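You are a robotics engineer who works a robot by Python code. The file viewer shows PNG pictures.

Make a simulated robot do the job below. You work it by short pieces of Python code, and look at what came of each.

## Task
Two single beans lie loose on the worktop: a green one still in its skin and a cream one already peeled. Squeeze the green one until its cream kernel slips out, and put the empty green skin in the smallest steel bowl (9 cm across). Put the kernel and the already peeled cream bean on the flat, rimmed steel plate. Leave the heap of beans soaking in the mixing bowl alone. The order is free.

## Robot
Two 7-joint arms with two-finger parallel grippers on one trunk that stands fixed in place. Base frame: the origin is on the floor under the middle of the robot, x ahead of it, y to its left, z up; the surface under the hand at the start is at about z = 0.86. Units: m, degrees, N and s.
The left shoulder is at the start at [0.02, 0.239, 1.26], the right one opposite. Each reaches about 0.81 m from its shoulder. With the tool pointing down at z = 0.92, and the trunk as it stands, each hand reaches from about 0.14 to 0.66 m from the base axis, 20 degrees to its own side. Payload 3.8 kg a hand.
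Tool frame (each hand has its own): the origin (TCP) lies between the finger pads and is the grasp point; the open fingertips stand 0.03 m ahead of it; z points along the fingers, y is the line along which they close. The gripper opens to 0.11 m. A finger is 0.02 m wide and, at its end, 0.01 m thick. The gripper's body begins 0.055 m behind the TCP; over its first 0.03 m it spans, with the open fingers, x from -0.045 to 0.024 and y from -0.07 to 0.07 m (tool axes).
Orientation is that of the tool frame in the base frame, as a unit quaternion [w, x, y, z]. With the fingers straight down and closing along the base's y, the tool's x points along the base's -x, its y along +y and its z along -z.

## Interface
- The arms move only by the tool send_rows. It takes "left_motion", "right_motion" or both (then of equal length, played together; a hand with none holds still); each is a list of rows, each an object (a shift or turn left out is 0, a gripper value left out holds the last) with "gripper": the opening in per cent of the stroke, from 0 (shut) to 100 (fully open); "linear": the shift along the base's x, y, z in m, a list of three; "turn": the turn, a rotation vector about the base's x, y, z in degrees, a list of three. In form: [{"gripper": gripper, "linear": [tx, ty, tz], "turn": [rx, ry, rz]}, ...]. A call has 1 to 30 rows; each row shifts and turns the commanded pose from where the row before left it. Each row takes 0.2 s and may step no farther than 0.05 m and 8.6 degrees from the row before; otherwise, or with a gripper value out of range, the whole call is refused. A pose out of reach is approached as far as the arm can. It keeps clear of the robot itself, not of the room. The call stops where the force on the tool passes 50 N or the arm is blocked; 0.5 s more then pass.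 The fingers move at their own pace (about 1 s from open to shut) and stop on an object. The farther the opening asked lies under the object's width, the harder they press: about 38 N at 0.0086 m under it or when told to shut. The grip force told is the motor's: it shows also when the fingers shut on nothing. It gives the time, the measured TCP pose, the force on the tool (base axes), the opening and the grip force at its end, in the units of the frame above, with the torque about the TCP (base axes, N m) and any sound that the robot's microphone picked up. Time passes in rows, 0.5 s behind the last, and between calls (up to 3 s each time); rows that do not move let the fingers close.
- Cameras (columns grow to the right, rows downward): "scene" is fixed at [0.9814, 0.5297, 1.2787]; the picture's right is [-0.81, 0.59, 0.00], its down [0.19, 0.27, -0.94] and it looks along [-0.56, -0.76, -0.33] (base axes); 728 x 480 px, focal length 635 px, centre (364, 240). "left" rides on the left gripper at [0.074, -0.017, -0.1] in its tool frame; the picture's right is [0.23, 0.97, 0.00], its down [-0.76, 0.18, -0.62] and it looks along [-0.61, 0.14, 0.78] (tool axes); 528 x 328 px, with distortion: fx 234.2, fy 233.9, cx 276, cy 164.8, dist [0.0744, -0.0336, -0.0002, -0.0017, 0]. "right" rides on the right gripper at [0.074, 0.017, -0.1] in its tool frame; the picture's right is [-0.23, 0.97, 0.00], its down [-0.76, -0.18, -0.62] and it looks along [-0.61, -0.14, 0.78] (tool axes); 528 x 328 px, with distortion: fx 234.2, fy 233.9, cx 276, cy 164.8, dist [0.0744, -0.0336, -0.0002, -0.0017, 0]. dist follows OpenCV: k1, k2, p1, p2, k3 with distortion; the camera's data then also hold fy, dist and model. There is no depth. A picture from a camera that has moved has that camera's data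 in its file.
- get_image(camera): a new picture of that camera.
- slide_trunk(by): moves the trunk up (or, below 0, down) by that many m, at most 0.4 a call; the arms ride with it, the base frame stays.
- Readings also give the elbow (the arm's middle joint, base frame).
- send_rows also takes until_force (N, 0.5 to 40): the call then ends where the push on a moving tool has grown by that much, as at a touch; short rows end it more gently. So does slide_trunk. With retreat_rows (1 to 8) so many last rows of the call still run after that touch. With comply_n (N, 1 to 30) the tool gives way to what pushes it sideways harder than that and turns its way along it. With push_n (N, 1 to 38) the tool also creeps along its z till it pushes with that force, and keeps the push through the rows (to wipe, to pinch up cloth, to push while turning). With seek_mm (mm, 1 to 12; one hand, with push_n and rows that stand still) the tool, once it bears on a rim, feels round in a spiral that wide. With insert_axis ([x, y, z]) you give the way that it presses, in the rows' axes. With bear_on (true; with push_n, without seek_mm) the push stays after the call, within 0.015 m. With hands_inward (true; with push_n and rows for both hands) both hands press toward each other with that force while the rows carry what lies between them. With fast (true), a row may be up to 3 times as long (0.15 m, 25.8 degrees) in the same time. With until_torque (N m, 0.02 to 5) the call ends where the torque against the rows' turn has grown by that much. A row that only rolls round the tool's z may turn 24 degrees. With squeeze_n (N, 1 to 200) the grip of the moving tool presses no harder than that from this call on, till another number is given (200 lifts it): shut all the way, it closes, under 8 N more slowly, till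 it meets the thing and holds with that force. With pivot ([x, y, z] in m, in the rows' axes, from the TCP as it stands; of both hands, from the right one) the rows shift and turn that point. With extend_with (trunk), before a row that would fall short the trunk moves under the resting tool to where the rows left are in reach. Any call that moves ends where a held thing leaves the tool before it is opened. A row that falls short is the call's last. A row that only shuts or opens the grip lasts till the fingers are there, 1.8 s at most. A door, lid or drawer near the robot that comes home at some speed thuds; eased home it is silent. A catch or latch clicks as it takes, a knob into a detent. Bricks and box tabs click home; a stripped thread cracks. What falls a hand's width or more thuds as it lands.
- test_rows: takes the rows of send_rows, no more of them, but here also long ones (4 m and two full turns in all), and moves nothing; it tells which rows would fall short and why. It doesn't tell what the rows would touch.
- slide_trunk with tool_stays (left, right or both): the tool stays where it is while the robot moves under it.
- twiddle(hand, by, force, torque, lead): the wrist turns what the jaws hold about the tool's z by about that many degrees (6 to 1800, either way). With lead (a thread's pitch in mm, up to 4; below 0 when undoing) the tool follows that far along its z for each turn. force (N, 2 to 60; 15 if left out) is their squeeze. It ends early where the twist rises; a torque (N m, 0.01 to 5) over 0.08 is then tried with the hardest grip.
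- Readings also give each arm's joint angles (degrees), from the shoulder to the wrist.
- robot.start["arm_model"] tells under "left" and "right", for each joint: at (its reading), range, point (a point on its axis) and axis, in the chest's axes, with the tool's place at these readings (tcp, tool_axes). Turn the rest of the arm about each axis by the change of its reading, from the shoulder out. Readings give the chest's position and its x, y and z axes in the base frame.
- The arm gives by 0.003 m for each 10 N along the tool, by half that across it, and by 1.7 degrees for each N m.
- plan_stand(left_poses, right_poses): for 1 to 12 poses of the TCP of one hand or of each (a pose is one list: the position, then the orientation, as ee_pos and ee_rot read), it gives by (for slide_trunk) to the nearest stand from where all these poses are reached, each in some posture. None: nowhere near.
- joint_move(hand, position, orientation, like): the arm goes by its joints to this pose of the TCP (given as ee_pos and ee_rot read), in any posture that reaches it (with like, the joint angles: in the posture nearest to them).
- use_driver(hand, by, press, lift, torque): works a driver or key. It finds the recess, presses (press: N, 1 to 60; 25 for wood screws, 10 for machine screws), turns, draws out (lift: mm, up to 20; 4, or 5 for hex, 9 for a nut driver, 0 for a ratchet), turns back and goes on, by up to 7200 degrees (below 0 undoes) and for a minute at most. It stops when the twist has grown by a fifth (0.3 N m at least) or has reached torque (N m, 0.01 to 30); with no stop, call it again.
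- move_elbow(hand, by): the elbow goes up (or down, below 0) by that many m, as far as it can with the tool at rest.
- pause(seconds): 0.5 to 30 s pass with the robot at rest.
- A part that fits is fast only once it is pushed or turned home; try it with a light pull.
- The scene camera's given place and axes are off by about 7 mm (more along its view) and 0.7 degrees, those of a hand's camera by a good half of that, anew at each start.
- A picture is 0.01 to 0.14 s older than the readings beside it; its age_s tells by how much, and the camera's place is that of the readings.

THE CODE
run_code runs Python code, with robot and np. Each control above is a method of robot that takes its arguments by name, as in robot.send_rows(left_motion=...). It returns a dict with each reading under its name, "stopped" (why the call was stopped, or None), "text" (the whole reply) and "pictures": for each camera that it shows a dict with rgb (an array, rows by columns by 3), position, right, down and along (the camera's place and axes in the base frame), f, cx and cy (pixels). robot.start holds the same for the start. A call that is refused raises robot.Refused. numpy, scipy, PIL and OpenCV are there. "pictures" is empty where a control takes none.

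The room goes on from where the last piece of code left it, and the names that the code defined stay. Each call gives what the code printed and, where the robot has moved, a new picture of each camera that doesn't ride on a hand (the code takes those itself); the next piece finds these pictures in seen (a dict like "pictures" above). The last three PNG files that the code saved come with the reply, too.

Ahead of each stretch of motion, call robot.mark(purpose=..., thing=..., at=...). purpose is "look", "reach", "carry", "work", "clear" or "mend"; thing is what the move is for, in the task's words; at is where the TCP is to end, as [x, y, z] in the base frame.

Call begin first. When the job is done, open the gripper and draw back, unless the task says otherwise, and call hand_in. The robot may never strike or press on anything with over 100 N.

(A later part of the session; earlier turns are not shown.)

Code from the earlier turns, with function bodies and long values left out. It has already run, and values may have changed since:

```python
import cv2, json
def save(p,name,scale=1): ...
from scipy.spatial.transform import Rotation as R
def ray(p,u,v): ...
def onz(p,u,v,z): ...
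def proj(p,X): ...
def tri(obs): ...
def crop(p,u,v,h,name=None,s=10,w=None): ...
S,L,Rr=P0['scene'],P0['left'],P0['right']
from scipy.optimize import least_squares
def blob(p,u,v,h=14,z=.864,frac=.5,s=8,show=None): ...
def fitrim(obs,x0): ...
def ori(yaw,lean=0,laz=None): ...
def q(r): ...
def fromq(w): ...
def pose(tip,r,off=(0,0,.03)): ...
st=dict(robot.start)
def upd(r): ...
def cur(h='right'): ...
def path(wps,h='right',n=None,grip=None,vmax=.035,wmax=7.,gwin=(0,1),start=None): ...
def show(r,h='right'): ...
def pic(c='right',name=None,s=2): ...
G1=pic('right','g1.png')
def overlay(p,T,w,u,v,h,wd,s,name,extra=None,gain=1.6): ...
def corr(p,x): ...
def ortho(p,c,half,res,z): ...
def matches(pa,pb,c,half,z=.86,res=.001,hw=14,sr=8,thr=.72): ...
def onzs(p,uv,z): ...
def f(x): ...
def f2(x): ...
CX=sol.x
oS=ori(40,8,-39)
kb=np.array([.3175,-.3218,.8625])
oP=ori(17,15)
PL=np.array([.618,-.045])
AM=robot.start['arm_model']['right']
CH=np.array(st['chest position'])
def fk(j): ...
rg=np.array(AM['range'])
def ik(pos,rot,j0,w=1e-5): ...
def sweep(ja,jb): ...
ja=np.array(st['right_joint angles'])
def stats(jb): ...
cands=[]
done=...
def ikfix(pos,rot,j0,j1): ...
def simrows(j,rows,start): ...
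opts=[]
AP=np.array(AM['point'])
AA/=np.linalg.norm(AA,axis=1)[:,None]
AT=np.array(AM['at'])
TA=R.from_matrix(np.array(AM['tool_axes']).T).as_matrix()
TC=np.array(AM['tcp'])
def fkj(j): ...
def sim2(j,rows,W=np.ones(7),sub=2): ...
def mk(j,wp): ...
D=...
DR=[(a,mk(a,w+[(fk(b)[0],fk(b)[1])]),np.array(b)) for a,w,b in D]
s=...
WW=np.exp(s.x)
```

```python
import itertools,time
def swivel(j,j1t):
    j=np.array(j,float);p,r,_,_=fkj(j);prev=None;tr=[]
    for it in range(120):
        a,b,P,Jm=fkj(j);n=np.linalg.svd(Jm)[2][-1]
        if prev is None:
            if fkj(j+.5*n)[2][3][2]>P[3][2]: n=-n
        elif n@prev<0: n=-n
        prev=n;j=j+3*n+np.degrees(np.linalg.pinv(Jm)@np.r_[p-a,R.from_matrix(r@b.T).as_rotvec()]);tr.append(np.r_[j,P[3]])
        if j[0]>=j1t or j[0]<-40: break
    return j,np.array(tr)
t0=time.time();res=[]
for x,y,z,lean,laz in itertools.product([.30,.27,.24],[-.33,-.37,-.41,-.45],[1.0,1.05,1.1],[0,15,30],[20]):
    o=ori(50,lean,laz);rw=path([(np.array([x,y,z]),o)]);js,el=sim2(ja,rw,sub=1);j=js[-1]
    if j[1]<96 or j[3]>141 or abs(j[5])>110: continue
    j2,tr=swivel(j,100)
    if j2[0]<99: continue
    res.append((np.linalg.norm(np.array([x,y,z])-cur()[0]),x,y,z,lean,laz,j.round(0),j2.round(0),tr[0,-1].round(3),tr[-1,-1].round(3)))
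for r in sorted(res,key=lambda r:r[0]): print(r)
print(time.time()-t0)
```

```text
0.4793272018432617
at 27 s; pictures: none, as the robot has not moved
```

```python
def swv(j,sign,stop,nmax=120):
    j=np.array(j,float);p,r,_,_=fkj(j);prev=None;tr=[]
    for it in range(nmax):
        a,b,P,Jm=fkj(j);n=np.linalg.svd(Jm)[2][-1]
        if prev is None:
            if (fkj(j+.5*n)[2][3][2]-P[3][2])*sign<0: n=-n
        elif n@prev<0: n=-n
        prev=n;j=j+3*n+np.degrees(np.linalg.pinv(Jm)@np.r_[p-a,R.from_matrix(r@b.T).as_rotvec()]);tr.append(np.r_[j,fkj(j)[2][3]])
        if stop(j): break
    return j,np.array(tr)
np.set_printoptions(linewidth=200)
_,tr=swv(ja,1,lambda j:j[0]>70);print(np.c_[tr[::4,:7].round(0),tr[::4,7:].round(3)])
for j1t in (20,40,55):
    ju,_=swv(ja,1,lambda j:j[0]>j1t)
    for pos,o in (([.29,-.33,1.0],ori(55,20,45)),([.28,-.34,1.0],ori(50,22,45)),([.25,-.45,1.0],ori(40)),([.25,-.5,1.05],ori(30)),([.3,-.5,1.0],ori(30))):
        js,el=sim2(ju,path([(np.array(pos),o)]));print(j1t,pos,js[-1].round(0),el[-1])
for pos,o in (([.25,-.45,1.0],ori(40)),([.25,-.5,1.05],ori(30)),([.2,-.45,1.1],ori(30)),([.2,-.4,1.1],ori(30)),([.27,-.38,1.05],ori(17,15))):
    js,el=sim2(ja,path([(np.array(pos),o)]));print('direct',pos,js[-1].round(0),el[-1])
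```

```text
[[  -9.     121.      29.     127.     124.     -85.     -24.       0.074   -0.509    1.23 ]
 [  -5.     126.      22.     127.     127.     -80.     -28.       0.064   -0.494    1.255]
 [  -2.     132.      15.     127.     131.     -74.     -32.       0.055   -0.474    1.28 ]
 [   0.     138.      10.     127.     136.     -69.     -37.       0.048   -0.45     1.304]
 [   1.     145.       6.     127.     141.     -65.     -43.       0.043   -0.423    1.326]
 [   2.     151.       2.     127.     146.     -61.     -49.       0.04    -0.394    1.344]
 [   2.     157.      -2.     127.     153.     -57.     -56.       0.039   -0.364    1.358]
 [   2.     163.      -5.     127.     159.     -55.     -63.       0.041   -0.335    1.368]
 [   1.     169.      -8.     127.     166.     -53.     -70.       0.045   -0.306    1.376]
 [  -0.     174.     -12.     127.     173.     -52.     -77.       0.05    -0.277    1.38 ]
 [  -1.     180.     -15.     127.     180.     -51.     -85.       0.056   -0.249    1.382]
 [  -3.     185.     -18.     127.     187.     -52.     -92.       0.064   -0.221    1.38 ]
 [  -5.     190.     -21.     127.     194.     -53.     -99.       0.074   -0.194    1.376]
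 [  -7.     195.     -25.     127.     201.     -55.    -107.       0.085   -0.167    1.369]
 [ -10.     200.     -29.     127.     207.     -57.    -113.       0.097   -0.141    1.359]
 [ -13.     205.     -34.     127.     213.     -60.    -120.       0.111   -0.117    1.345]
 [ -17.     210.     -39.     127.     218.     -64.    -126.       0.126   -0.094    1.329]
 [ -22.     214.     -45.     127.     223.     -68.    -131.       0.142   -0.074    1.311]
 [ -27.     218.     -52.     127.     227.     -72.    -135.       0.158   -0.058    1.29 ]
 [ -33.     221.     -59.     127.     231.     -77.    -140.       0.174   -0.045    1.269]
 [ -39.     224.     -66.     127.     234.     -81.    -143.       0.189   -0.035    1.247]
 [ -46.     226.     -74.     127.     236.     -86.    -146.       0.203   -0.029    1.225]
 [ -53.     227.     -82.     127.     239.     -90.    -149.       0.217   -0.025    1.203]
 [ -60.     227.     -90.     127.     241.     -95.    -152.       0.23    -0.024    1.18 ]
 [ -67.     227.     -98.     127.     243.     -99.    -154.       0.242   -0.025    1.158]
 [ -74.     226.    -106.     127.     244.    -104.    -157.       0.254   -0.028    1.135]
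 [ -81.     224.    -113.     127.     246.    -109.    -159.       0.266   -0.035    1.111]
 [ -88.     221.    -121.     127.     247.    -114.    -161.       0.278   -0.045    1.086]
 [ -94.     218.    -128.     127.     249.    -120.    -164.       0.289   -0.058    1.061]
 [ -99.     214.    -135.     127.     250.    -126.    -167.       0.299   -0.076    1.035]]
20 [0.29, -0.33, 1.0] [-101.  203. -128.  136.  262. -139. -163.] [ 0.3242 -0.1358  1.0199]
20 [0.28, -0.34, 1.0] [-100.  200. -126.  137.  260. -140. -163.] [ 0.3301 -0.1532  1.0247]
20 [0.25, -0.45, 1.0] [-102.  186. -128.  125.  259. -127. -159.] [ 0.3394 -0.2306  1.0079]
20 [0.25, -0.5, 1.05] [ -95.  176. -129.  113.  257. -128. -150.] [ 0.3403 -0.2856  1.0524]
20 [0.3, -0.5, 1.0] [-101.  180. -125.  110.  269. -126. -136.] [ 0.3396 -0.2618  1.0141]
40 [0.29, -0.33, 1.0] [-101.  203. -128.  136.  262. -139. -163.] [ 0.3242 -0.1358  1.0199]
40 [0.28, -0.34, 1.0] [-100.  200. -126.  137.  260. -140. -163.] [ 0.3301 -0.1532  1.0247]
40 [0.25, -0.45, 1.0] [-102.  186. -128.  125.  259. -127. -159.] [ 0.3394 -0.2306  1.0079]
40 [0.25, -0.5, 1.05] [ -95.  176. -129.  113.  257. -128. -150.] [ 0.3403 -0.2856  1.0524]
40 [0.3, -0.5, 1.0] [-101.  180. -125.  110.  269. -126. -136.] [ 0.3396 -0.2618  1.0141]
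55 [0.29, -0.33, 1.0] [-101.  203. -128.  136.  262. -139. -163.] [ 0.3242 -0.1358  1.0199]
55 [0.28, -0.34, 1.0] [-100.  200. -126.  137.  260. -140. -163.] [ 0.3301 -0.1532  1.0247]
55 [0.25, -0.45, 1.0] [-102.  186. -128.  125.  259. -127. -159.] [ 0.3394 -0.2306  1.0079]
55 [0.25, -0.5, 1.05] [ -95.  176. -129.  113.  257. -128. -150.] [ 0.3403 -0.2856  1.0524]
55 [0.3, -0.5, 1.0] [-101.  180. -125.  110.  269. -126. -136.] [ 0.3396 -0.2618  1.0141]
direct [0.25, -0.45, 1.0] [  12.   71.   29.  125.   99. -135.   -4.] [ 0.0647 -0.5487  0.977 ]
direct [0.25, -0.5, 1.05] [  20.   77.   28.  113.   98. -139.   -5.] [ 0.0657 -0.5558  1.0114]
direct [0.2, -0.45, 1.1] [  31.   83.   25.  120.  121. -140.   15.] [ 0.0562 -0.5606  1.0523]
direct [0.2, -0.4, 1.1] [  32.   96.   17.  126.  128. -124.   17.] [ 0.0227 -0.559   1.1091]
direct [0.27, -0.38, 1.05] [  24.   84.   20.  131.  109. -112.   29.] [ 0.0542 -0.5608  1.0512]
at 27 s; pictures: none, as the robot has not moved
```

```python
from scipy.optimize import differential_evolution
oE=ori(17,18); pE=np.array([.52,-.11,.99])
def wps_of(x):
    return [(np.array(x[:3]),ori(x[3],np.hypot(x[4],x[5]),np.degrees(np.arctan2(x[5],x[4])))),(np.array(x[6:9]),ori(x[9],np.hypot(x[10],x[11]),np.degrees(np.arctan2(x[11],x[10])))),(pE,oE)]
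def linrows(wp,n=6):
    p,r=cur();rows=[];Ln=0
    for a,b in wp:
        v=np.degrees((b*r.inv()).as_rotvec());rows+=[{'linear':(a-p)/n,'turn':v/n}]*n;Ln+=np.linalg.norm(a-p)+.002*np.linalg.norm(v);p,r=a,b
    return rows,Ln
def cost(x,v=False):
    rows,Ln=linrows(wps_of(x));js,el=sim2(ja,rows,sub=1)
    lim=np.maximum(0,np.maximum(rg[:,0]+5-js,js-rg[:,1]+5)).max(0).sum()
    c=Ln+.02*lim+20*max(0,1.025-el[:,2].min())+.01*max(0,js[-1,1]-60)+.01*max(0,js[11,1]-75)+.005*max(0,40-js[11,0])
    if v: print(Ln,lim);print(np.c_[js.round(0),el.round(3)])
    return c
bd=[(.15,.4),(-.5,-.2),(1.0,1.25),(-30,110),(-10,50),(-40,40)]+[(.2,.55),(-.45,-.1),(1.0,1.25),(-30,110),(-10,50),(-40,40)]
t0=time.time()
de=differential_evolution(cost,bd,popsize=6,maxiter=150,seed=1,polish=False,callback=lambda x,convergence=0: time.time()-t0>50)
print(de.fun,de.x,time.time()-t0);cost(de.x,True)
for j2t in (128,135,141):
    ju,_=swv(ja,1,lambda j:j[1]>j2t)
    for pos,o in (([.29,-.33,1.0],ori(55,20,45)),([.28,-.34,1.0],ori(50,22,45)),([.27,-.34,1.03],ori(30,25,20))):
        js,el=sim2(ju,path([(np.array(pos),o)]));jf,tr=swivel(js[-1],100);print(j2t,fkj(ju)[2][3][2].round(3),pos,js[-1].round(0),el[-1],jf.round(0),tr[-1,-3:])
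```

```text
0.7938935584386962 [  0.2261  -0.3399   1.0628  10.8767  -3.3716 -12.8864   0.2873  -0.3274   1.0864  24.0167  24.9934  20.635 ] 50.3240327835083
0.7317727216413673 0.0
[[  -7.     120.      28.     129.     124.     -87.     -13.       0.065   -0.512    1.228]
 [  -3.     121.      26.     131.     124.     -89.      -3.       0.054   -0.51     1.233]
 [   1.     122.      24.     132.     125.     -90.       7.       0.043   -0.507    1.24 ]
 [   5.     123.      22.     133.     126.     -92.      16.       0.032   -0.503    1.247]
 [   8.     125.      20.     134.     127.     -93.      25.       0.021   -0.498    1.254]
 [  11.     127.      18.     135.     129.     -94.      34.       0.009   -0.491    1.262]
 [  14.     122.      17.     134.     128.     -93.      32.       0.004   -0.507    1.242]
 [  18.     117.      16.     134.     126.     -91.      30.       0.      -0.522    1.217]
 [  21.     112.      15.     133.     124.     -90.      28.       0.001   -0.535    1.189]
 [  26.     105.      13.     133.     122.     -89.      27.       0.006   -0.548    1.156]
 [  33.      96.      10.     132.     119.     -91.      26.       0.02    -0.558    1.116]
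 [  35.      79.      16.     132.     113.    -101.      29.       0.063   -0.56     1.056]
 [  37.      72.      11.     132.     102.    -102.      39.       0.011   -0.559    1.107]
 [  84.      66.     -46.     130.      98.     -97.      42.       0.082   -0.557    1.068]
 [  84.      56.     -52.     123.      91.     -99.      45.       0.226   -0.489    1.058]
 [  85.      46.     -57.     115.      84.    -100.      46.       0.265   -0.451    1.055]
 [  86.      37.     -62.     105.      79.    -101.      46.       0.295   -0.409    1.055]
 [  87.      27.     -66.      93.      75.    -100.      44.       0.319   -0.363    1.057]]
128 1.268 [0.29, -0.33, 1.0] [ 27. 111. -10. 136. 118. -69. -17.] [-0.0052 -0.5413  1.173 ] [101.  92. -73. 136. 109. -89.  -8.] [ 0.0354 -0.5621  1.0721]
128 1.268 [0.28, -0.34, 1.0] [ 37. 114. -21. 137. 120. -67. -16.] [-0.0303 -0.5385  1.1723] [102.  96. -74. 137. 111. -88.  -6.] [ 0.0105 -0.5625  1.0676]
128 1.268 [0.27, -0.34, 1.03] [ 40. 122. -18. 142. 119. -62.   6.] [-0.0648 -0.5164  1.2037] [102.  96. -64. 142. 108. -92.  19.] [ 0.0086 -0.5623  1.072 ]
135 1.292 [0.29, -0.33, 1.0] [ 22. 123. -12. 136. 126. -58. -24.] [-0.0168 -0.5139  1.2269] [102.  92. -74. 136. 109. -89.  -8.] [ 0.0356 -0.5621  1.0719]
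135 1.292 [0.28, -0.34, 1.0] [ 30. 123. -20. 137. 127. -57. -23.] [-0.0391 -0.5137  1.2207] [102.  96. -74. 137. 111. -88.  -6.] [ 0.0105 -0.5625  1.0677]
135 1.292 [0.27, -0.34, 1.03] [ 34. 134. -19. 142. 127. -51.  -2.] [-0.0784 -0.4768  1.2564] [102.  96. -64. 142. 108. -92.  19.] [ 0.0086 -0.5623  1.0721]
141 1.315 [0.29, -0.33, 1.0] [ 19. 131. -14. 136. 133. -51. -32.] [-0.0201 -0.4855  1.266 ] [101.  92. -74. 136. 109. -89.  -8.] [ 0.0356 -0.5621  1.072 ]
141 1.315 [0.28, -0.34, 1.0] [ 25. 132. -20. 137. 134. -50. -30.] [-0.0409 -0.4867  1.2593] [101.  96. -73. 137. 111. -88.  -6.] [ 0.0103 -0.5625  1.0681]
141 1.315 [0.27, -0.34, 1.03] [ 30. 144. -20. 142. 136. -43. -12.] [-0.0809 -0.4388  1.2938] [101.  96. -64. 142. 108. -92.  19.] [ 0.0084 -0.5623  1.0724]
at 27 s; pictures: none, as the robot has not moved
```

```python
pV=np.array([.275,-.345,1.0]);oV=ori(45,23,40)
ju,_=swv(ja,1,lambda j:j[1]>130);print(fkj(ju)[2][3])
js,el=sim2(ju,path([(pV,oV)]));print(js[-1].round(0),el[-1])
for j1t in (85,100,115):
    jf,tr=swivel(js[-1],j1t);print(jf.round(0),tr[-1,-3:])
    wp=[([.38,-.22,1.0],ori(35,20,30)),([.53,-.09,.98],ori(22,16,20)),(np.array(pose([*PL,.895],oP)[:3]),oP),(np.array(pose([*PL,.866],oP)[:3]),oP)]
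    j3,e3=sim2(jf,mk(jf,wp));print(np.c_[j3.round(0),e3.round(3)][[2,4,6,9,12,-1]])
```

```text
[ 0.0571 -0.4792  1.2739]
[ 38. 119. -24. 138. 121. -61. -14.] [-0.0487 -0.5269  1.191 ]
[ 87. 100. -60. 138. 111. -84.  -3.] [-0.0098 -0.5608  1.0787]
[[ 86.     91.    -59.    138.    107.    -86.      7.      0.039  -0.562   1.074]
 [ 87.     76.    -60.    136.    100.    -90.     22.      0.124  -0.545   1.069]
 [ 89.     60.    -64.    128.     93.    -94.     33.      0.204  -0.505   1.069]
 [ 91.     40.    -70.    110.     85.    -97.     40.      0.284  -0.425   1.073]
 [ 92.     23.    -74.     85.     79.    -94.     38.      0.327  -0.34    1.076]
 [ 86.      9.    -79.     58.     74.    -84.     31.      0.343  -0.261   1.046]]
[100.  99. -72. 138. 110. -87.  -2.] [-0.0038 -0.5618  1.0671]
[[ 99.     91.    -72.    138.    106.    -86.      7.      0.04   -0.562   1.073]
 [ 99.     77.    -73.    136.    101.    -87.     21.      0.117  -0.547   1.084]
 [ 99.     62.    -76.    128.     95.    -89.     32.      0.194  -0.51    1.095]
 [ 99.     42.    -80.    110.     89.    -90.     40.      0.276  -0.432   1.105]
 [ 98.     24.    -83.     85.     86.    -88.     39.      0.322  -0.346   1.104]
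 [ 91.      9.    -87.     58.     81.    -80.     32.      0.343  -0.263   1.065]]
[115.  98. -86. 138. 109. -89.  -1.] [ 0.0023 -0.5622  1.056 ]
[[114.     91.    -87.    138.    106.    -87.      7.      0.041  -0.562   1.071]
 [113.     78.    -88.    136.    102.    -84.     20.      0.11   -0.548   1.099]
 [112.     63.    -90.    128.     98.    -83.     32.      0.182  -0.512   1.124]
 [109.     42.    -93.    110.     94.    -82.     40.      0.265  -0.434   1.143]
 [105.     25.    -95.     85.     93.    -81.     39.      0.315  -0.346   1.139]
 [ 96.      9.    -98.     58.     91.    -74.     32.      0.342  -0.262   1.088]]
at 27 s; pictures: none, as the robot has not moved
```

```python
robot.mark(purpose='carry',thing='cream kernel to the steel plate',at=pose([*PL,.866],oP)[:3])
try:
    show(robot.joint_move(hand='right',position=[float(v) for v in pV],orientation=q(oV),like=[100,99,-72,138,110,-87,-2]));flipped=True
except robot.Refused as ex:
    print(ex);flipped=False
    show(robot.move_elbow(hand='right',by=.05))
    rows=path([(pV,oV)]);js,el=sim2(st['right_joint angles'],rows);print(js[-1].round(0),el[-1])
    t=robot.test_rows(right_motion=rows)['text'];assert t.startswith('every') and js[-1,1]>103,t
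    show(robot.send_rows(right_motion=rows))
    jf,tr=swivel(st['right_joint angles'],106);print(jf.round(0),tr[-1,-3:])
```

```text
stopped None t 31.2 {'ee_pos': [0.2751, -0.3452, 0.9998], 'ee_rot': [0.191, -0.376, 0.905, 0.059], 'force': [-1.1, 0.4, 0.3], 'wrist_torque': [-0.03, 0.0, -0.02], 'width': 0.0085, 'grip_force': 18.8, 'joint angles': [95.4, 99.1, -67.4, 138.5, 109.9, -85.8, -2.6], 'elbow': [-0.0055, -0.5596, 1.0662]}
trunk travel left (down, up) [-0.157, 0.413]
at 31 s; pictures: scene
```

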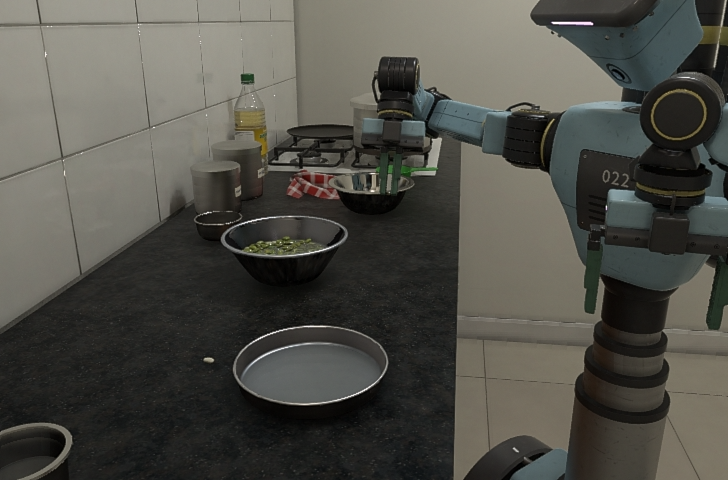

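```python
wp=[([.38,-.22,1.0],ori(35,20,30)),([.53,-.09,.98],ori(22,16,20)),(np.array(pose([*PL,.895],oP)[:3]),oP)]
rows=path(wp);j3,e3=sim2(st['right_joint angles'],rows);print(j3[-1].round(0),e3[:,2].min())
t=robot.test_rows(right_motion=rows+[{'linear':[0,0,-.03]}])['text'];print(len(rows),t)
assert t.startswith('every') and e3[:,2].min()>1.04
show(robot.send_rows(right_motion=rows))
Q1=corr(pic('right','q1.png'),CX);TQ1=cur()
overlay(Q1,TQ1,st['right_width'],264,130,130,264,2,'c.png',[np.array([.6333+.092*np.cos(a),-.0501+.092*np.sin(a),.891]) for a in np.arange(0,6.28,.3)]+[np.array([.721,-.163,.863])],gain=1.)
```

```text
[ 92.   9. -83.  57.  80. -84.  30.] 1.0696285036955462
18 every row is in reach
stopped None t 35.0 {'ee_pos': [0.6112, -0.0476, 0.9224], 'ee_rot': [0.128, -0.148, 0.981, 0.019], 'force': [-0.1, -0.3, 1.0], 'wrist_torque': [0.01, 0.05, -0.01], 'width': 0.0085, 'grip_force': 18.5, 'joint angles': [91.5, 9.1, -82.9, 56.8, 79.6, -84.0, 30.4], 'elbow': [0.3451, -0.2606, 1.0691], "joints allow a turn about the tool's z of": [140.0, -200.0]}
trunk travel left (down, up) [-0.157, 0.413]
at 35 s; pictures: scene, q1.png, c.png
```

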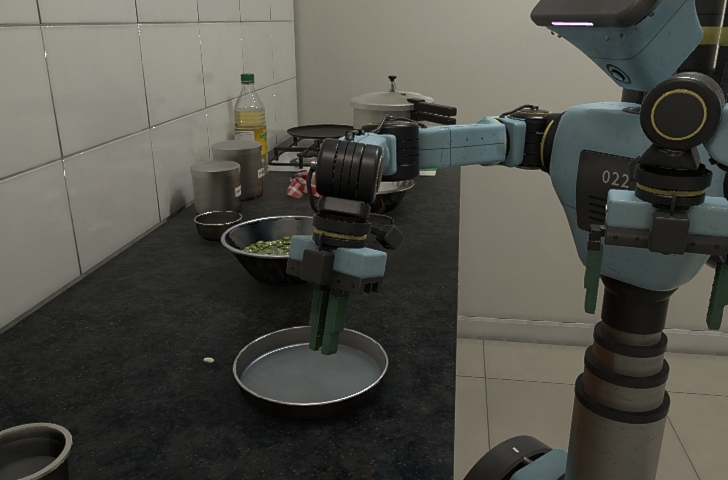

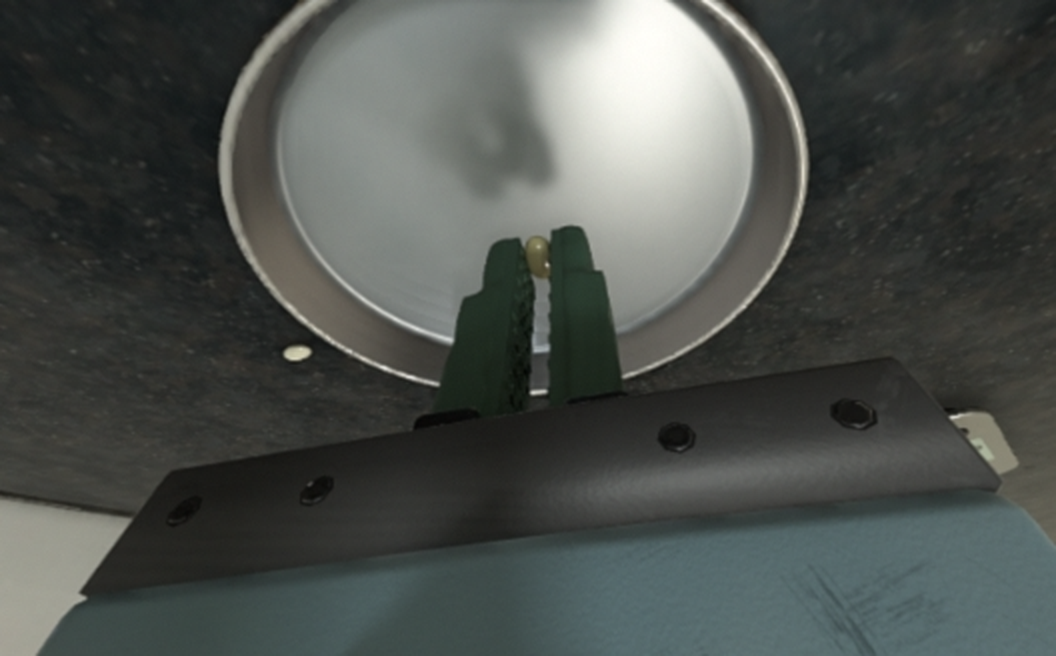

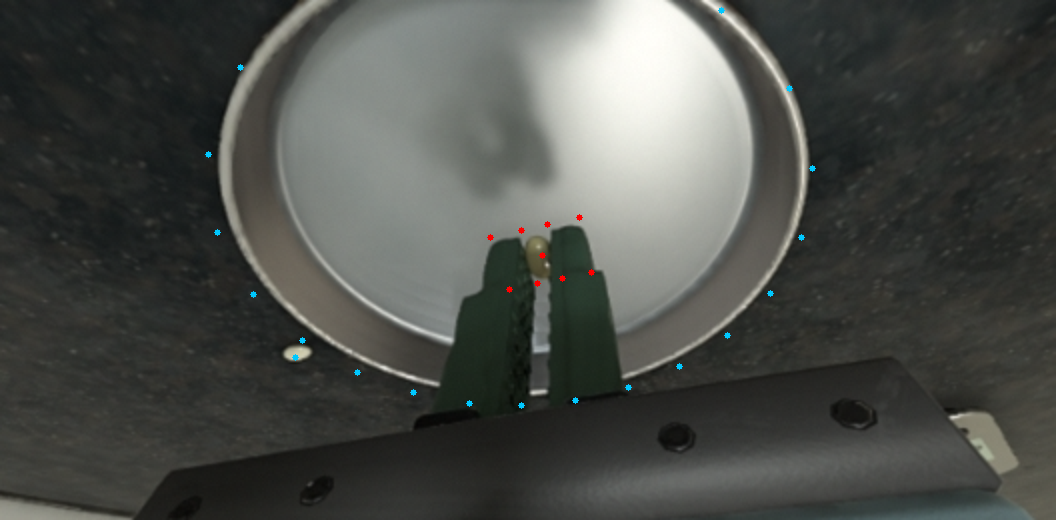

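```python
bc1=blob(Q1,148,176,h=10,z=.8625)[0];print(bc1)
rows=[{'linear':[0,0,-d]} for d in (.005,.005,.005,.005,.004,.002,.0015)]
show(robot.send_rows(right_motion=rows,until_force=3))
robot.mark(purpose='clear',thing='cream kernel on the steel plate',at=pose([*PL,.92],oP)[:3])
show(robot.send_rows(right_motion=[{'gripper':25},{}]))
Q2=corr(pic('right','q2.png'),CX);TQ2=cur()
uv=proj(Q2,[.72,-.162,.8625])[0];print(uv);crop(Q2,int(uv[0]),int(uv[1]),20,'c.png',16)
```

```text
{'px': array([148.0752, 176.2165]), 'c': array([ 0.7183, -0.1613]), 'short': 9.704242706298828, 'long': 15.720805168151855, 'az': 128.69825744628906}
stopped None t 36.8 {'ee_pos': [0.6096, -0.0464, 0.8969], 'ee_rot': [0.129, -0.148, 0.98, 0.02], 'force': [-0.1, -0.5, -0.5], 'wrist_torque': [-0.02, -0.02, 0.0], 'width': 0.0085, 'grip_force': 19.0, 'joint angles': [89.0, 9.4, -83.5, 57.8, 78.0, -81.9, 31.2], 'elbow': [0.3418, -0.2613, 1.0594], "joints allow a turn about the tool's z of": [140.0, -200.0]}
trunk travel left (down, up) [-0.157, 0.413]
stopped None t 37.6 {'ee_pos': [0.6097, -0.0465, 0.8968], 'ee_rot': [0.129, -0.148, 0.98, 0.019], 'force': [-0.8, -0.1, 0.8], 'mean force': [0.19, 0.26, -0.04], 'wrist_torque': [-0.01, 0.0, 0.0], 'width': 0.0273, 'grip_force': 0.0, 'joint angles': [89.0, 9.4, -83.5, 57.8, 78.0, -81.9, 31.2], 'elbow': [0.3418, -0.2613, 1.0594], "joints allow a turn about the tool's z of": [140.0, -200.0]}
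trunk travel left (down, up) [-0.157, 0.413]
[140.1711 199.9078]
at 38 s; pictures: scene, q2.png, c.png
```

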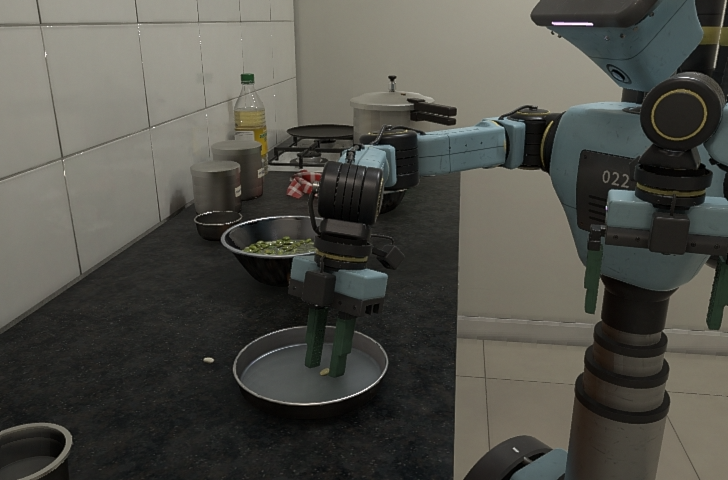

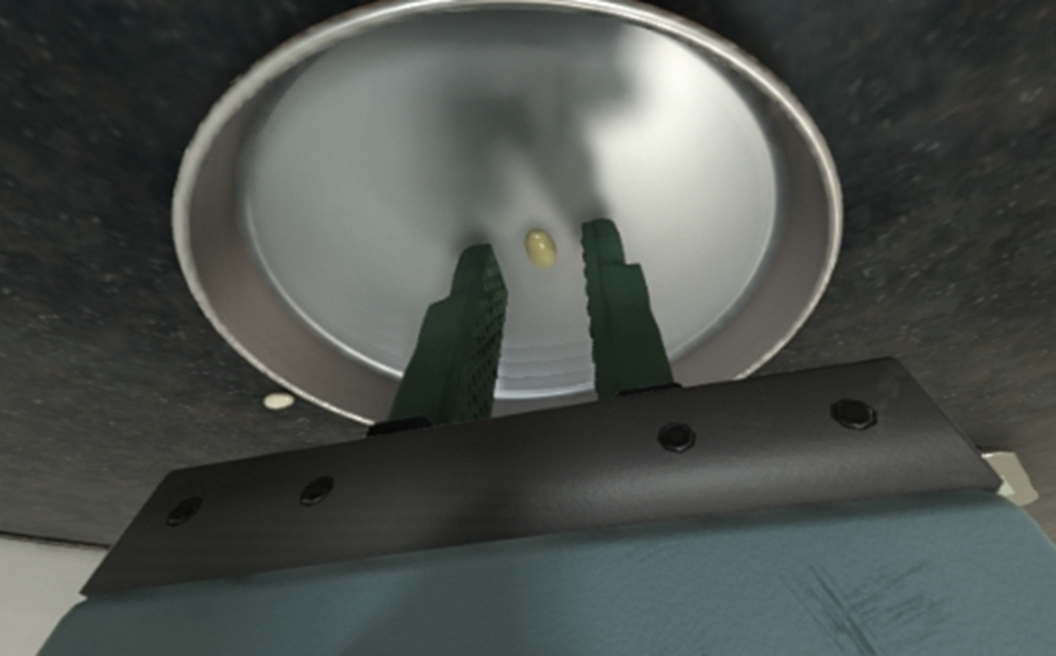

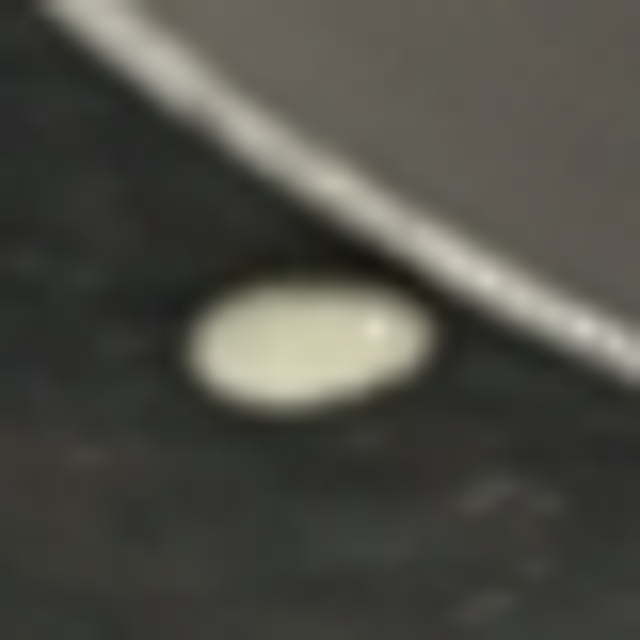

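```python
def ellfit(views,x0):
    data=[]
    for p,u,v,h in views:
        b,c=blob(p,u,v,h=h,z=.8625);c=c[::max(1,len(c)//30)]
        o,d0=ray(p,*b['px']);dist=(.8625-o[2])/d0[2]
        e1=np.cross(d0,[0,0,1]);e1/=np.linalg.norm(e1);e2=np.cross(d0,e1);E=np.array([e1,e2])
        data.append((E,np.array([E@ray(p,*k)[1]*dist*1000 for k in c])));print(b)
    def f(x):
        Rz=R.from_euler('z',x[3],degrees=True).as_matrix();C=Rz@np.diag(x[:3]**2)@Rz.T;r=[]
        for k,(E,pt) in enumerate(data):
            Ci=np.linalg.inv(E@C@E.T);n=np.linalg.norm(pt,axis=1);r.append(n-n/np.sqrt(np.einsum('ij,jk,ik->i',pt,Ci,pt))-x[4+k])
        return np.r_[np.concatenate(r),2*x[4:]]
    s=least_squares(f,np.r_[x0,np.zeros(len(data))]);return s.x,s.fun.std()
print(ellfit([(Q1,148,176,10),(L,196,167,8),(S,208,360,10),(corr(G1,CX),135,188,8)],[7.5,4.5,3,130]))
rim=[(Q1,x/2-.5,y/2-.5) for x,y in [(219,160),(809,160),(300,3),(725,2),(290,325),(400,378),(735,320),(650,368)]]+[(Q2,x/2-.5,y/2-.5) for x,y in [(172,215),(843,215),(230,87),(780,85),(330,20),(240,357),(790,345)]]+[(L,u,v) for u,v in [(205.5,143),(312,145),(258,99.5),(260,188)]]
print(fitrim(rim,[.63,-.05,.89,.09]))
cb=np.array([.719,-.162,.8625])
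for yaw in (-40,-30,-20,-10,6,20,30,40):
    for lean in range(24,60,2):
        o=ori(yaw,lean);p,r_=cur();g=np.array(pose([cb[0],cb[1],.859],o,(.01,0,.03))[:3])
        rows=path([(p+[0,0,.06],r_),(g+[-.01,0,.06],o),(g,o)])
        t=robot.test_rows(right_motion=rows)['text']
        if t.startswith('every'):
            j3,e3=sim2(st['right_joint angles'],rows);print(yaw,lean,j3[-1].round(0),e3[-1]);break
```

```text
{'px': array([148.0752, 176.2165]), 'c': array([ 0.7183, -0.1613]), 'short': 9.704242706298828, 'long': 15.720805168151855, 'az': 128.69825744628906}
{'px': array([196.3508, 166.8224]), 'c': array([ 0.7236, -0.1642]), 'short': 11.305222511291504, 'long': 16.66422462463379, 'az': 131.39408493041992}
{'px': array([208.5698, 359.3018]), 'c': array([ 0.7149, -0.1754]), 'short': 10.067784309387207, 'long': 16.074466705322266, 'az': 113.79265594482422}
{'px': array([134.6136, 187.8908]), 'c': array([ 0.7197, -0.1618]), 'short': 12.365635871887207, 'long': 14.589627265930176, 'az': 132.68475723266602}
(array([  7.4617,   4.9268,   2.3551, 123.7029,  -0.2473,   0.4781,  -0.3469,   0.1078]), np.float64(0.2608922008971071))
(array([ 0.6394, -0.0493,  0.8805,  0.0973]), np.float64(0.0038038326066464206))
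-40 38 [ 88.  -7. -93.  16.  57. -72.  69.] [ 0.336  -0.1693  1.0495]
-30 30 [ 89.  -4. -89.  15.  65. -71.  54.] [ 0.3339 -0.16    1.0574]
-20 28 [ 89.   0. -87.  22.  67. -70.  45.] [ 0.3426 -0.2119  1.0574]
-10 26 [ 89.   2. -85.  22.  71. -69.  33.] [ 0.3433 -0.2218  1.0578]
6 24 [ 90.  -3. -80.   8.  78. -67.   5.] [ 0.3418 -0.204   1.0622]
20 26 [ 88.   7. -78.  24.  80. -67.  -4.] [ 0.3435 -0.2498  1.0535]
30 28 [ 87.   9. -76.  25.  84. -66. -16.] [ 0.3428 -0.2611  1.0496]
40 30 [ 87.   7. -72.  18.  88. -67. -33.] [ 0.3434 -0.2513  1.0515]
at 38 s; pictures: scene
```

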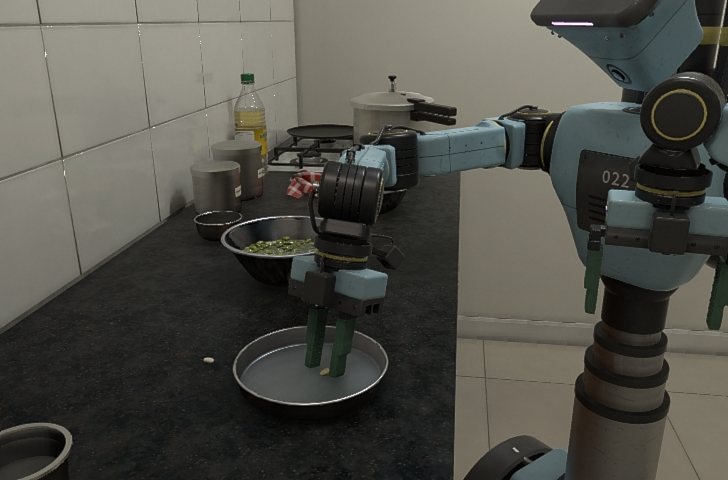

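```python
oC=ori(-32,33);fw=np.array([np.cos(np.radians(-32)),np.sin(np.radians(-32)),0])
p,r_=cur();g=np.array(pose(np.array([cb[0],cb[1],.859])-.0012*fw,oC,(.01,0,.03))[:3])
wp=[(p+[0,0,.035],r_),(np.array([.665,-.115,.95]),ori(-12,27)),(g+[-.002,.001,.04],oC),(g+[0,0,.014],oC)]
rows=path(wp,grip=22,gwin=(.4,.9))
t=robot.test_rows(right_motion=rows+[{'linear':[0,0,-.016]},{'linear':[.003,0,0]}])['text'];print(len(rows),t)
j3,e3=sim2(st['right_joint angles'],rows);print(np.c_[j3.round(0),e3.round(3),np.array([fk(j)[0]+fk(j)[1].apply([.01,0,.03]) for j in j3]).round(3)])
assert t.startswith('every') and e3[:,2].min()>1.03
robot.mark(purpose='reach',thing='already peeled cream bean',at=[float(v) for v in g])
show(robot.send_rows(right_motion=rows))
C1=corr(pic('right','c1.png'),CX);TC1=cur()
overlay(C1,TC1,st['right_width'],270,110,40,65,10,'c.png',[cb],gain=1.2)
print(blob(C1,*proj(C1,cb)[0],h=18,z=.862)[0],'corner',TC1[0]+TC1[1].apply([.01,0,.03]))
```

```text
12 every row is in reach
[[ 90.      9.    -83.     58.     78.    -83.     31.      0.343  -0.262   1.062   0.608  -0.047   0.873]
 [ 92.      9.    -82.     57.     79.    -84.     31.      0.343  -0.261   1.072   0.608  -0.047   0.894]
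 [ 93.      9.    -82.     57.     80.    -85.     31.      0.342  -0.26    1.078   0.61   -0.049   0.905]
 [ 93.     10.    -83.     57.     78.    -84.     35.      0.342  -0.266   1.082   0.62   -0.061   0.912]
 [ 94.     11.    -84.     57.     75.    -83.     42.      0.341  -0.273   1.084   0.637  -0.08    0.916]
 [ 94.     12.    -85.     56.     71.    -81.     49.      0.341  -0.276   1.085   0.655  -0.101   0.918]
 [ 94.     11.    -86.     52.     68.    -80.     55.      0.341  -0.272   1.086   0.672  -0.118   0.919]
 [ 94.      8.    -87.     45.     65.    -79.     60.      0.342  -0.257   1.085   0.691  -0.137   0.916]
 [ 93.      3.    -89.     34.     62.    -78.     62.      0.343  -0.229   1.081   0.709  -0.154   0.909]
 [ 93.     -1.    -89.     25.     62.    -75.     61.      0.342  -0.207   1.075   0.716  -0.161   0.898]
 [ 91.     -1.    -90.     24.     61.    -74.     61.      0.342  -0.203   1.065   0.718  -0.161   0.881]
 [ 90.     -1.    -90.     24.     61.    -73.     62.      0.342  -0.203   1.062   0.718  -0.161   0.873]]
Traceback (most recent call last):
  File "code37", line 10, in <module>
    show(robot.send_rows(right_motion=rows))
         ~~~~~~~~~~~~~~~^^^^^^^^^^^^^^^^^^^
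Refused: row 6 steps farther than a row can; nothing moved
at 38 s; pictures: scene
```

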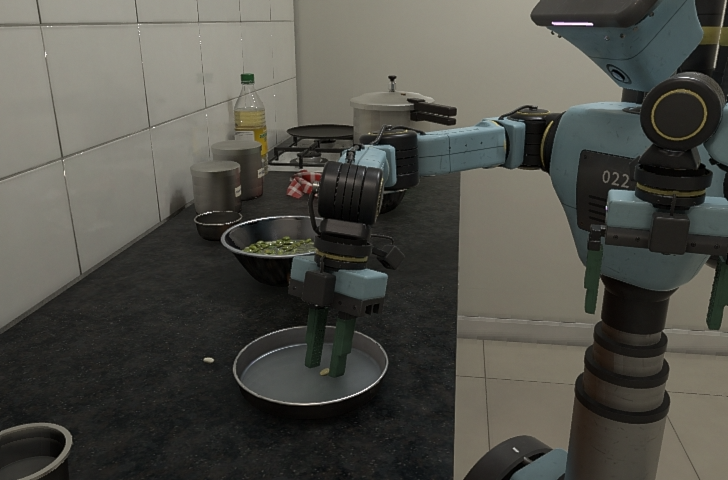

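```python
rows=path(wp,n=15,grip=22,gwin=(.4,.9))
show(robot.send_rows(right_motion=rows))
C1=corr(pic('right','c1.png'),CX);TC1=cur()
overlay(C1,TC1,st['right_width'],270,110,40,65,10,'c.png',[cb],gain=1.2)
bC1=blob(C1,*proj(C1,cb)[0],h=20,z=.862)[0];print(bC1,'corner',TC1[0]+TC1[1].apply([.01,0,.03]))
```

```text
stopped None t 41.0 {'ee_pos': [0.7121, -0.1569, 0.9031], 'ee_rot': [0.273, 0.267, 0.921, -0.075], 'force': [-0.6, -0.4, 0.7], 'wrist_torque': [-0.02, -0.01, 0.01], 'width': 0.0236, 'grip_force': 0.1, 'joint angles': [89.3, -1.3, -87.3, 23.5, 59.1, -72.9, 61.3], 'elbow': [0.3417, -0.2055, 1.0621], "joints allow a turn about the tool's z of": [110.0, -230.0]}
trunk travel left (down, up) [-0.157, 0.413]
{'px': array([264.3428, 100.4214]), 'c': array([ 0.7203, -0.1624]), 'short': 9.667892456054688, 'long': 16.638229370117188, 'az': 125.94291687011719} corner [ 0.7189 -0.1609  0.8725]
at 41 s; pictures: scene, c1.png, c.png
```

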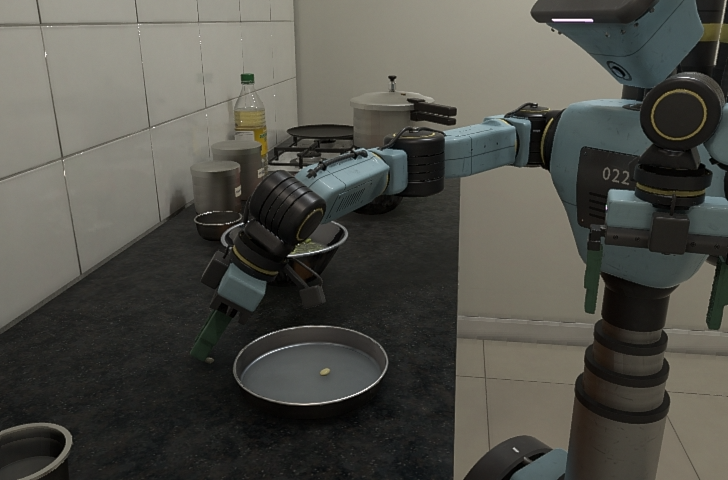

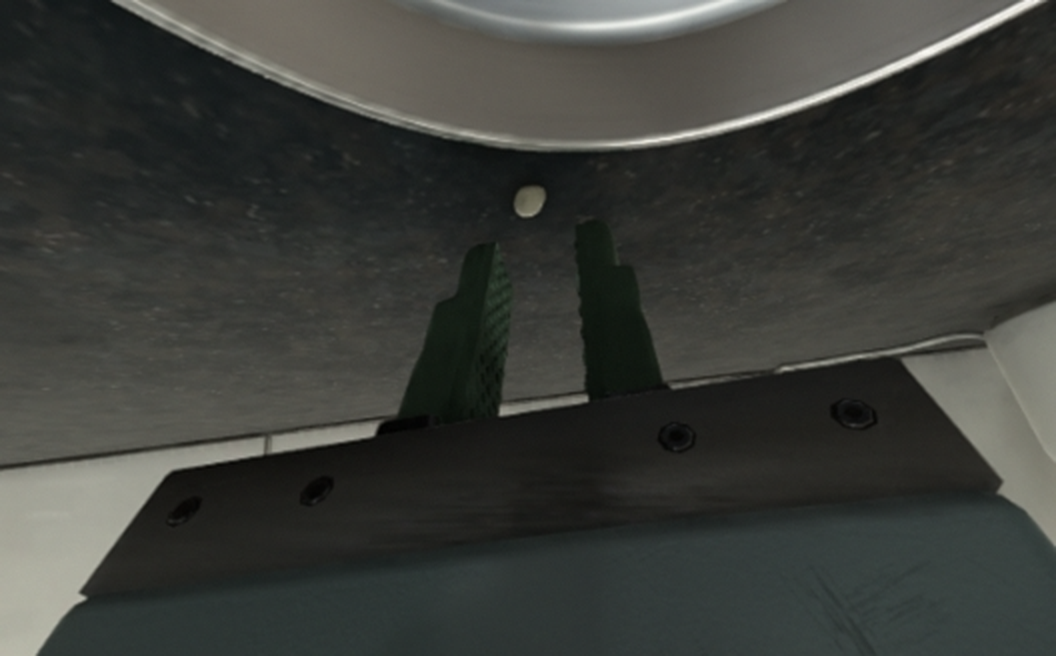

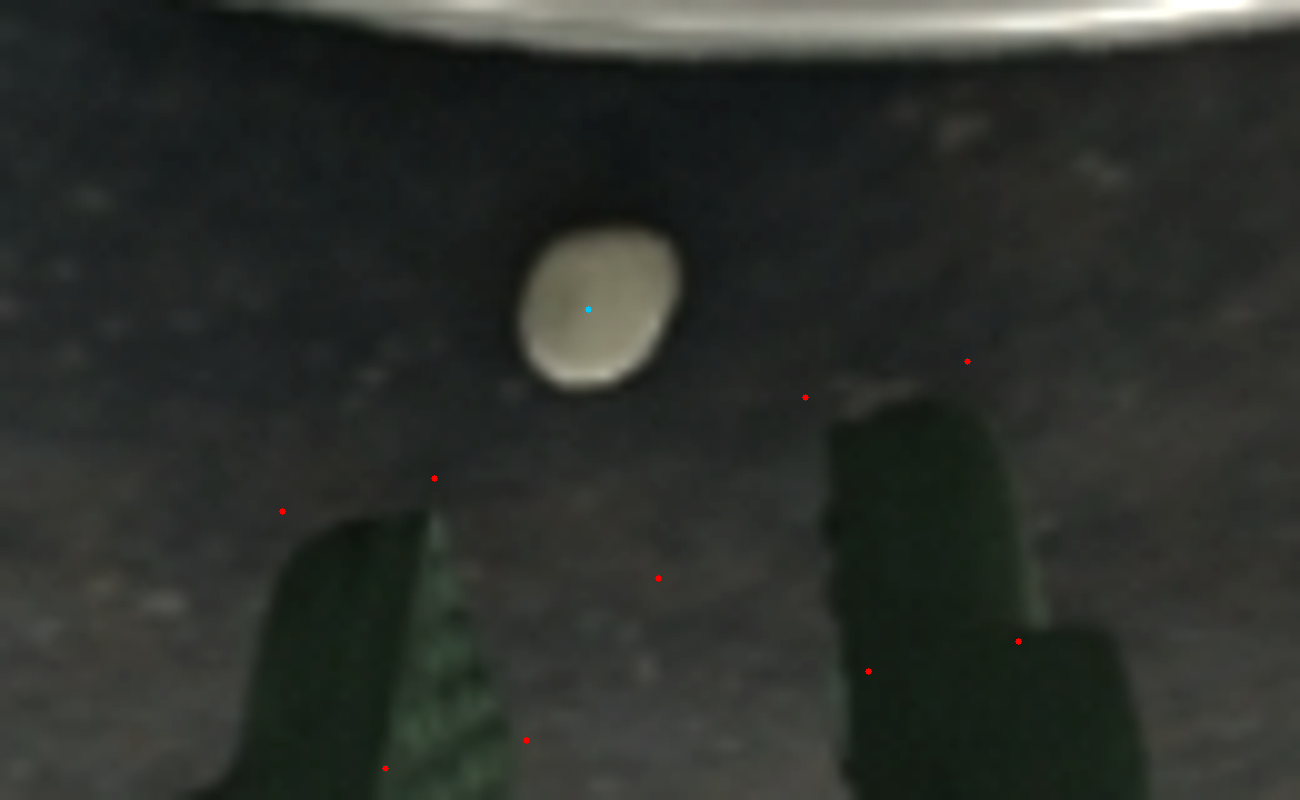

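```python
rows=[{'linear':[-.0004,-.0002,-.004]},{'linear':[-.0003,-.0001,-.0035]},{'linear':[0,0,-.002]},{'linear':[0,0,-.0012]}]+[{'linear':[0,0,-.0009]}]*8
show(robot.send_rows(right_motion=rows,until_force=2.5))
C2=corr(pic('right'),CX);TC2=cur()
overlay(C2,TC2,st['right_width'],270,115,30,50,14,'c.png',[cb],gain=2)
cn=TC2[0]+TC2[1].apply([.01,0,.03])
bC2=blob(C2,*proj(C2,cb)[0],h=14,z=cn[2]+.0027)[0];print(bC2,'corner',cn,TC2[1].apply([0,1,0]))
crop(pic('scene'),215,345,30,'d.png',14,40)
```

```text
stopped stopped in row 10 (right hand): the force on the tool changed by as much as was asked; the commanded pose now lies on the row's line, as far along as the tool got t 43.5 {'ee_pos': [0.7111, -0.1575, 0.8909], 'ee_rot': [0.273, 0.267, 0.921, -0.075], 'force': [-0.8, -0.5, 0.5], 'wrist_torque': [0.0, 0.0, 0.02], 'width': 0.0236, 'grip_force': 0.1, 'joint angles': [88.1, -1.1, -87.3, 24.0, 58.4, -72.1, 62.0], 'elbow': [0.339, -0.2043, 1.0536], "joints allow a turn about the tool's z of": [110.0, -230.0]}
trunk travel left (down, up) [-0.161, 0.409]
stopped in row 10 (right hand) the force on the tool changed by as much as was asked; the commanded pose now lies on the row's line, as far along as the tool got
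{'px': array([267.0899, 118.9457]), 'c': array([ 0.7178, -0.1616]), 'short': 8.8706636428833, 'long': 16.59360694885254, 'az': 131.3476219177246} corner [ 0.7179 -0.1615  0.8603] [0.5329 0.8461 0.0076]
at 43 s; pictures: scene, c.png, d.png
```

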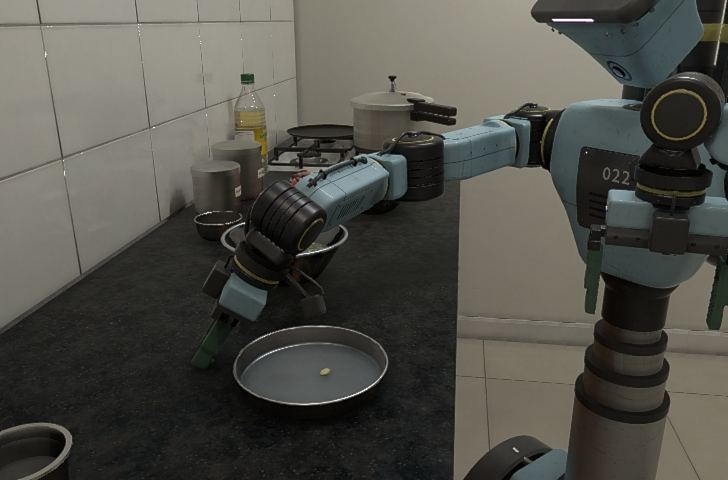

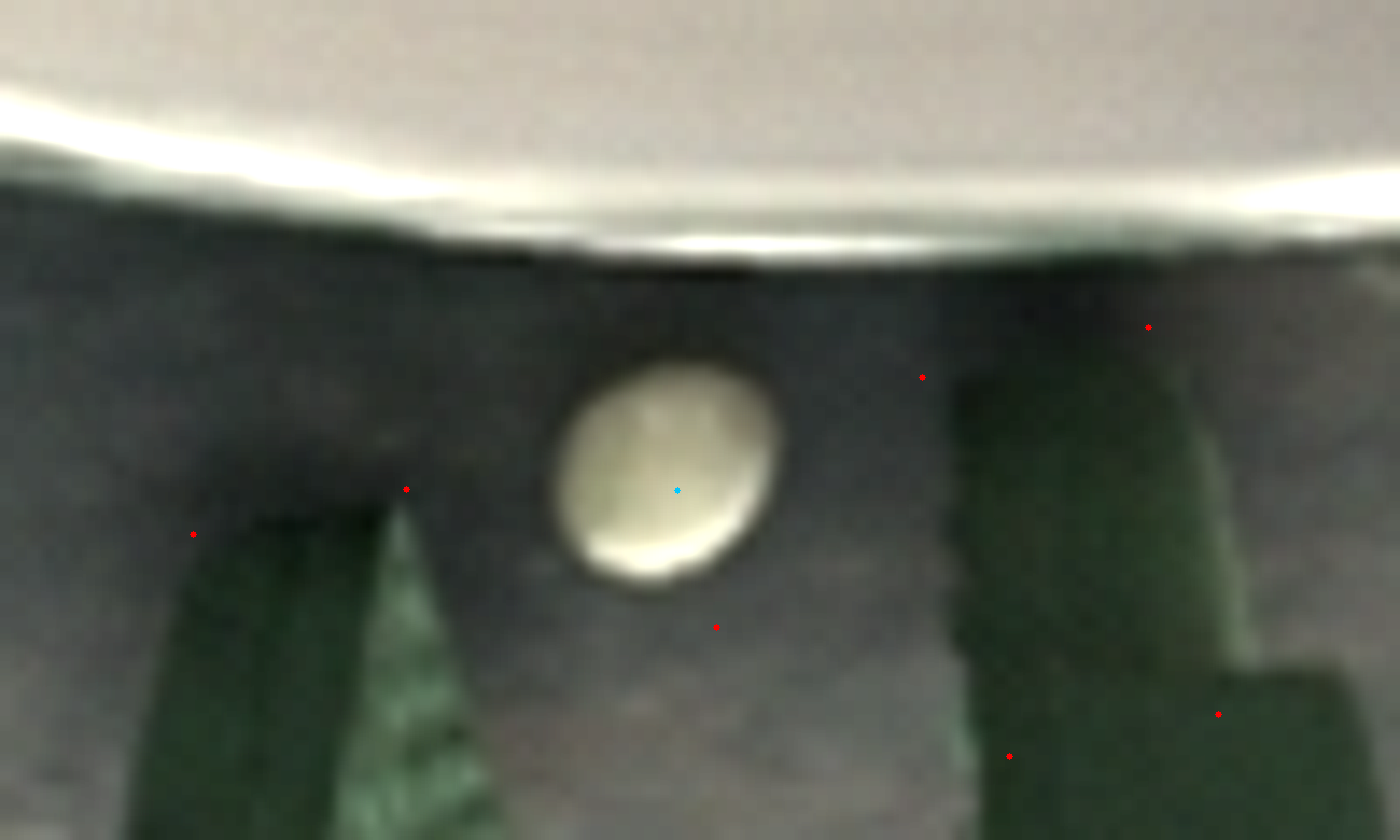

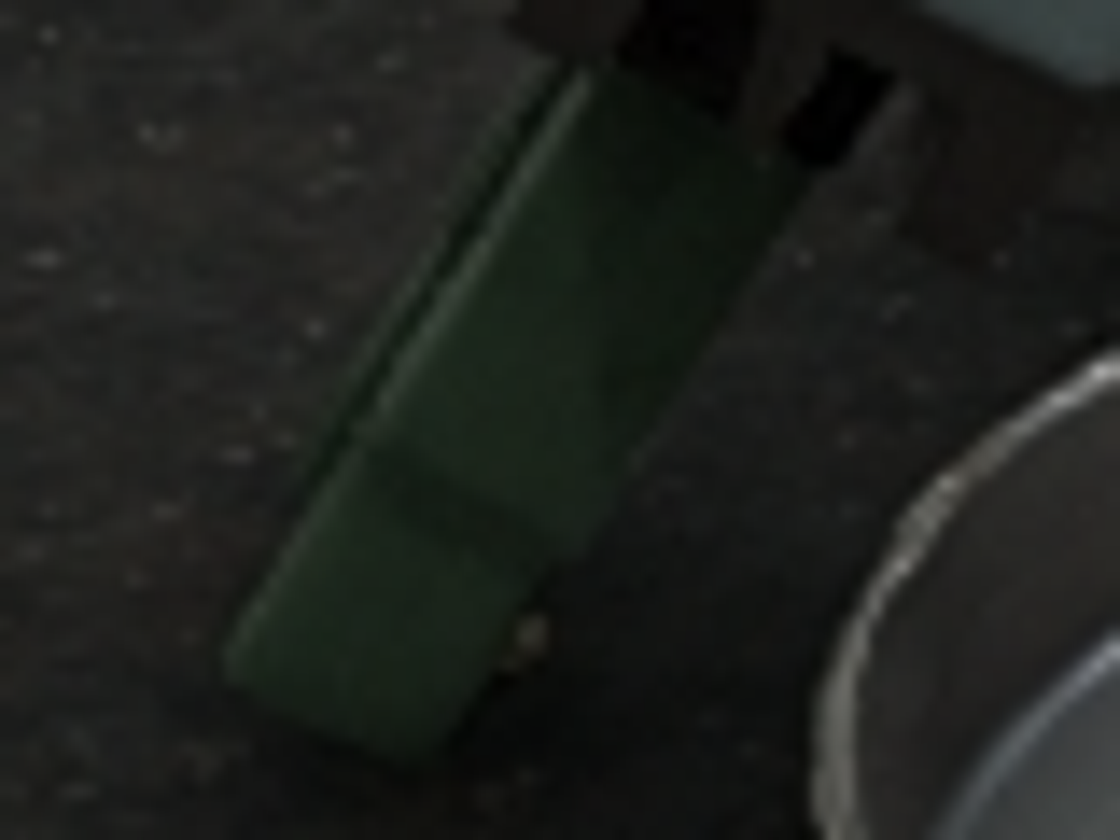

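```python
yT=TC2[1].apply([0,1,0])
obs=np.array([175+415/14-.5,315+764/14-.5])-np.array([208.57,359.30])
obs2=np.array([175+222/14-.5,315+668/14-.5])-np.array([208.57,359.30])
print(obs,obs2)
for d in (-.003,-.002,-.001,0,.001,.002):
    B=proj(S,cn+d*fw+[0,0,.0025])[0]
    print(d,proj(S,cn+.0218*yT)[0]-B,proj(S,TC2[0]+TC2[1].apply([-.01,.0218,.03]))[0]-B)
```

```text
[-4.4271  9.7714] [-18.2129   2.9143]
-0.003 [-4.9993 10.7063] [-19.4549   3.4895]
-0.002 [-4.2047 10.677 ] [-18.6603   3.4602]
-0.001 [-3.41   10.6476] [-17.8656   3.4308]
0 [-2.6152 10.6183] [-17.0707   3.4015]
0.001 [-1.8202 10.5889] [-16.2757   3.3721]
0.002 [-1.0251 10.5595] [-15.4806   3.3427]
at 43 s; pictures: none, as the robot has not moved
```

```python
show(robot.send_rows(right_motion=[{'linear':[float(v) for v in -.0025*fw]},{},{'gripper':0},{},{}],squeeze_n=2))
C3=corr(pic('right','c3.png'),CX);TC3=cur()
overlay(C3,TC3,st['right_width'],270,115,30,50,14,'c.png',[cb],gain=2)
print(TC3[0]+TC3[1].apply([.01,0,.03]))
```

```text
stopped None t 46.0 {'ee_pos': [0.7097, -0.1565, 0.8905], 'ee_rot': [0.274, 0.266, 0.921, -0.076], 'force': [-0.3, 0.1, 0.0], 'mean force': [0.2, -0.03, 0.62], 'wrist_torque': [-0.02, -0.01, -0.01], 'width': 0.0077, 'grip_force': 26.5, 'joint angles': [88.1, 0.4, -87.6, 27.4, 57.8, -73.0, 63.8], 'elbow': [0.3407, -0.2103, 1.0565], "joints allow a turn about the tool's z of": [110.0, -230.0]}
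trunk travel left (down, up) [-0.161, 0.409]
[ 0.7165 -0.1606  0.8599]
at 46 s; pictures: scene, c3.png, c.png
```

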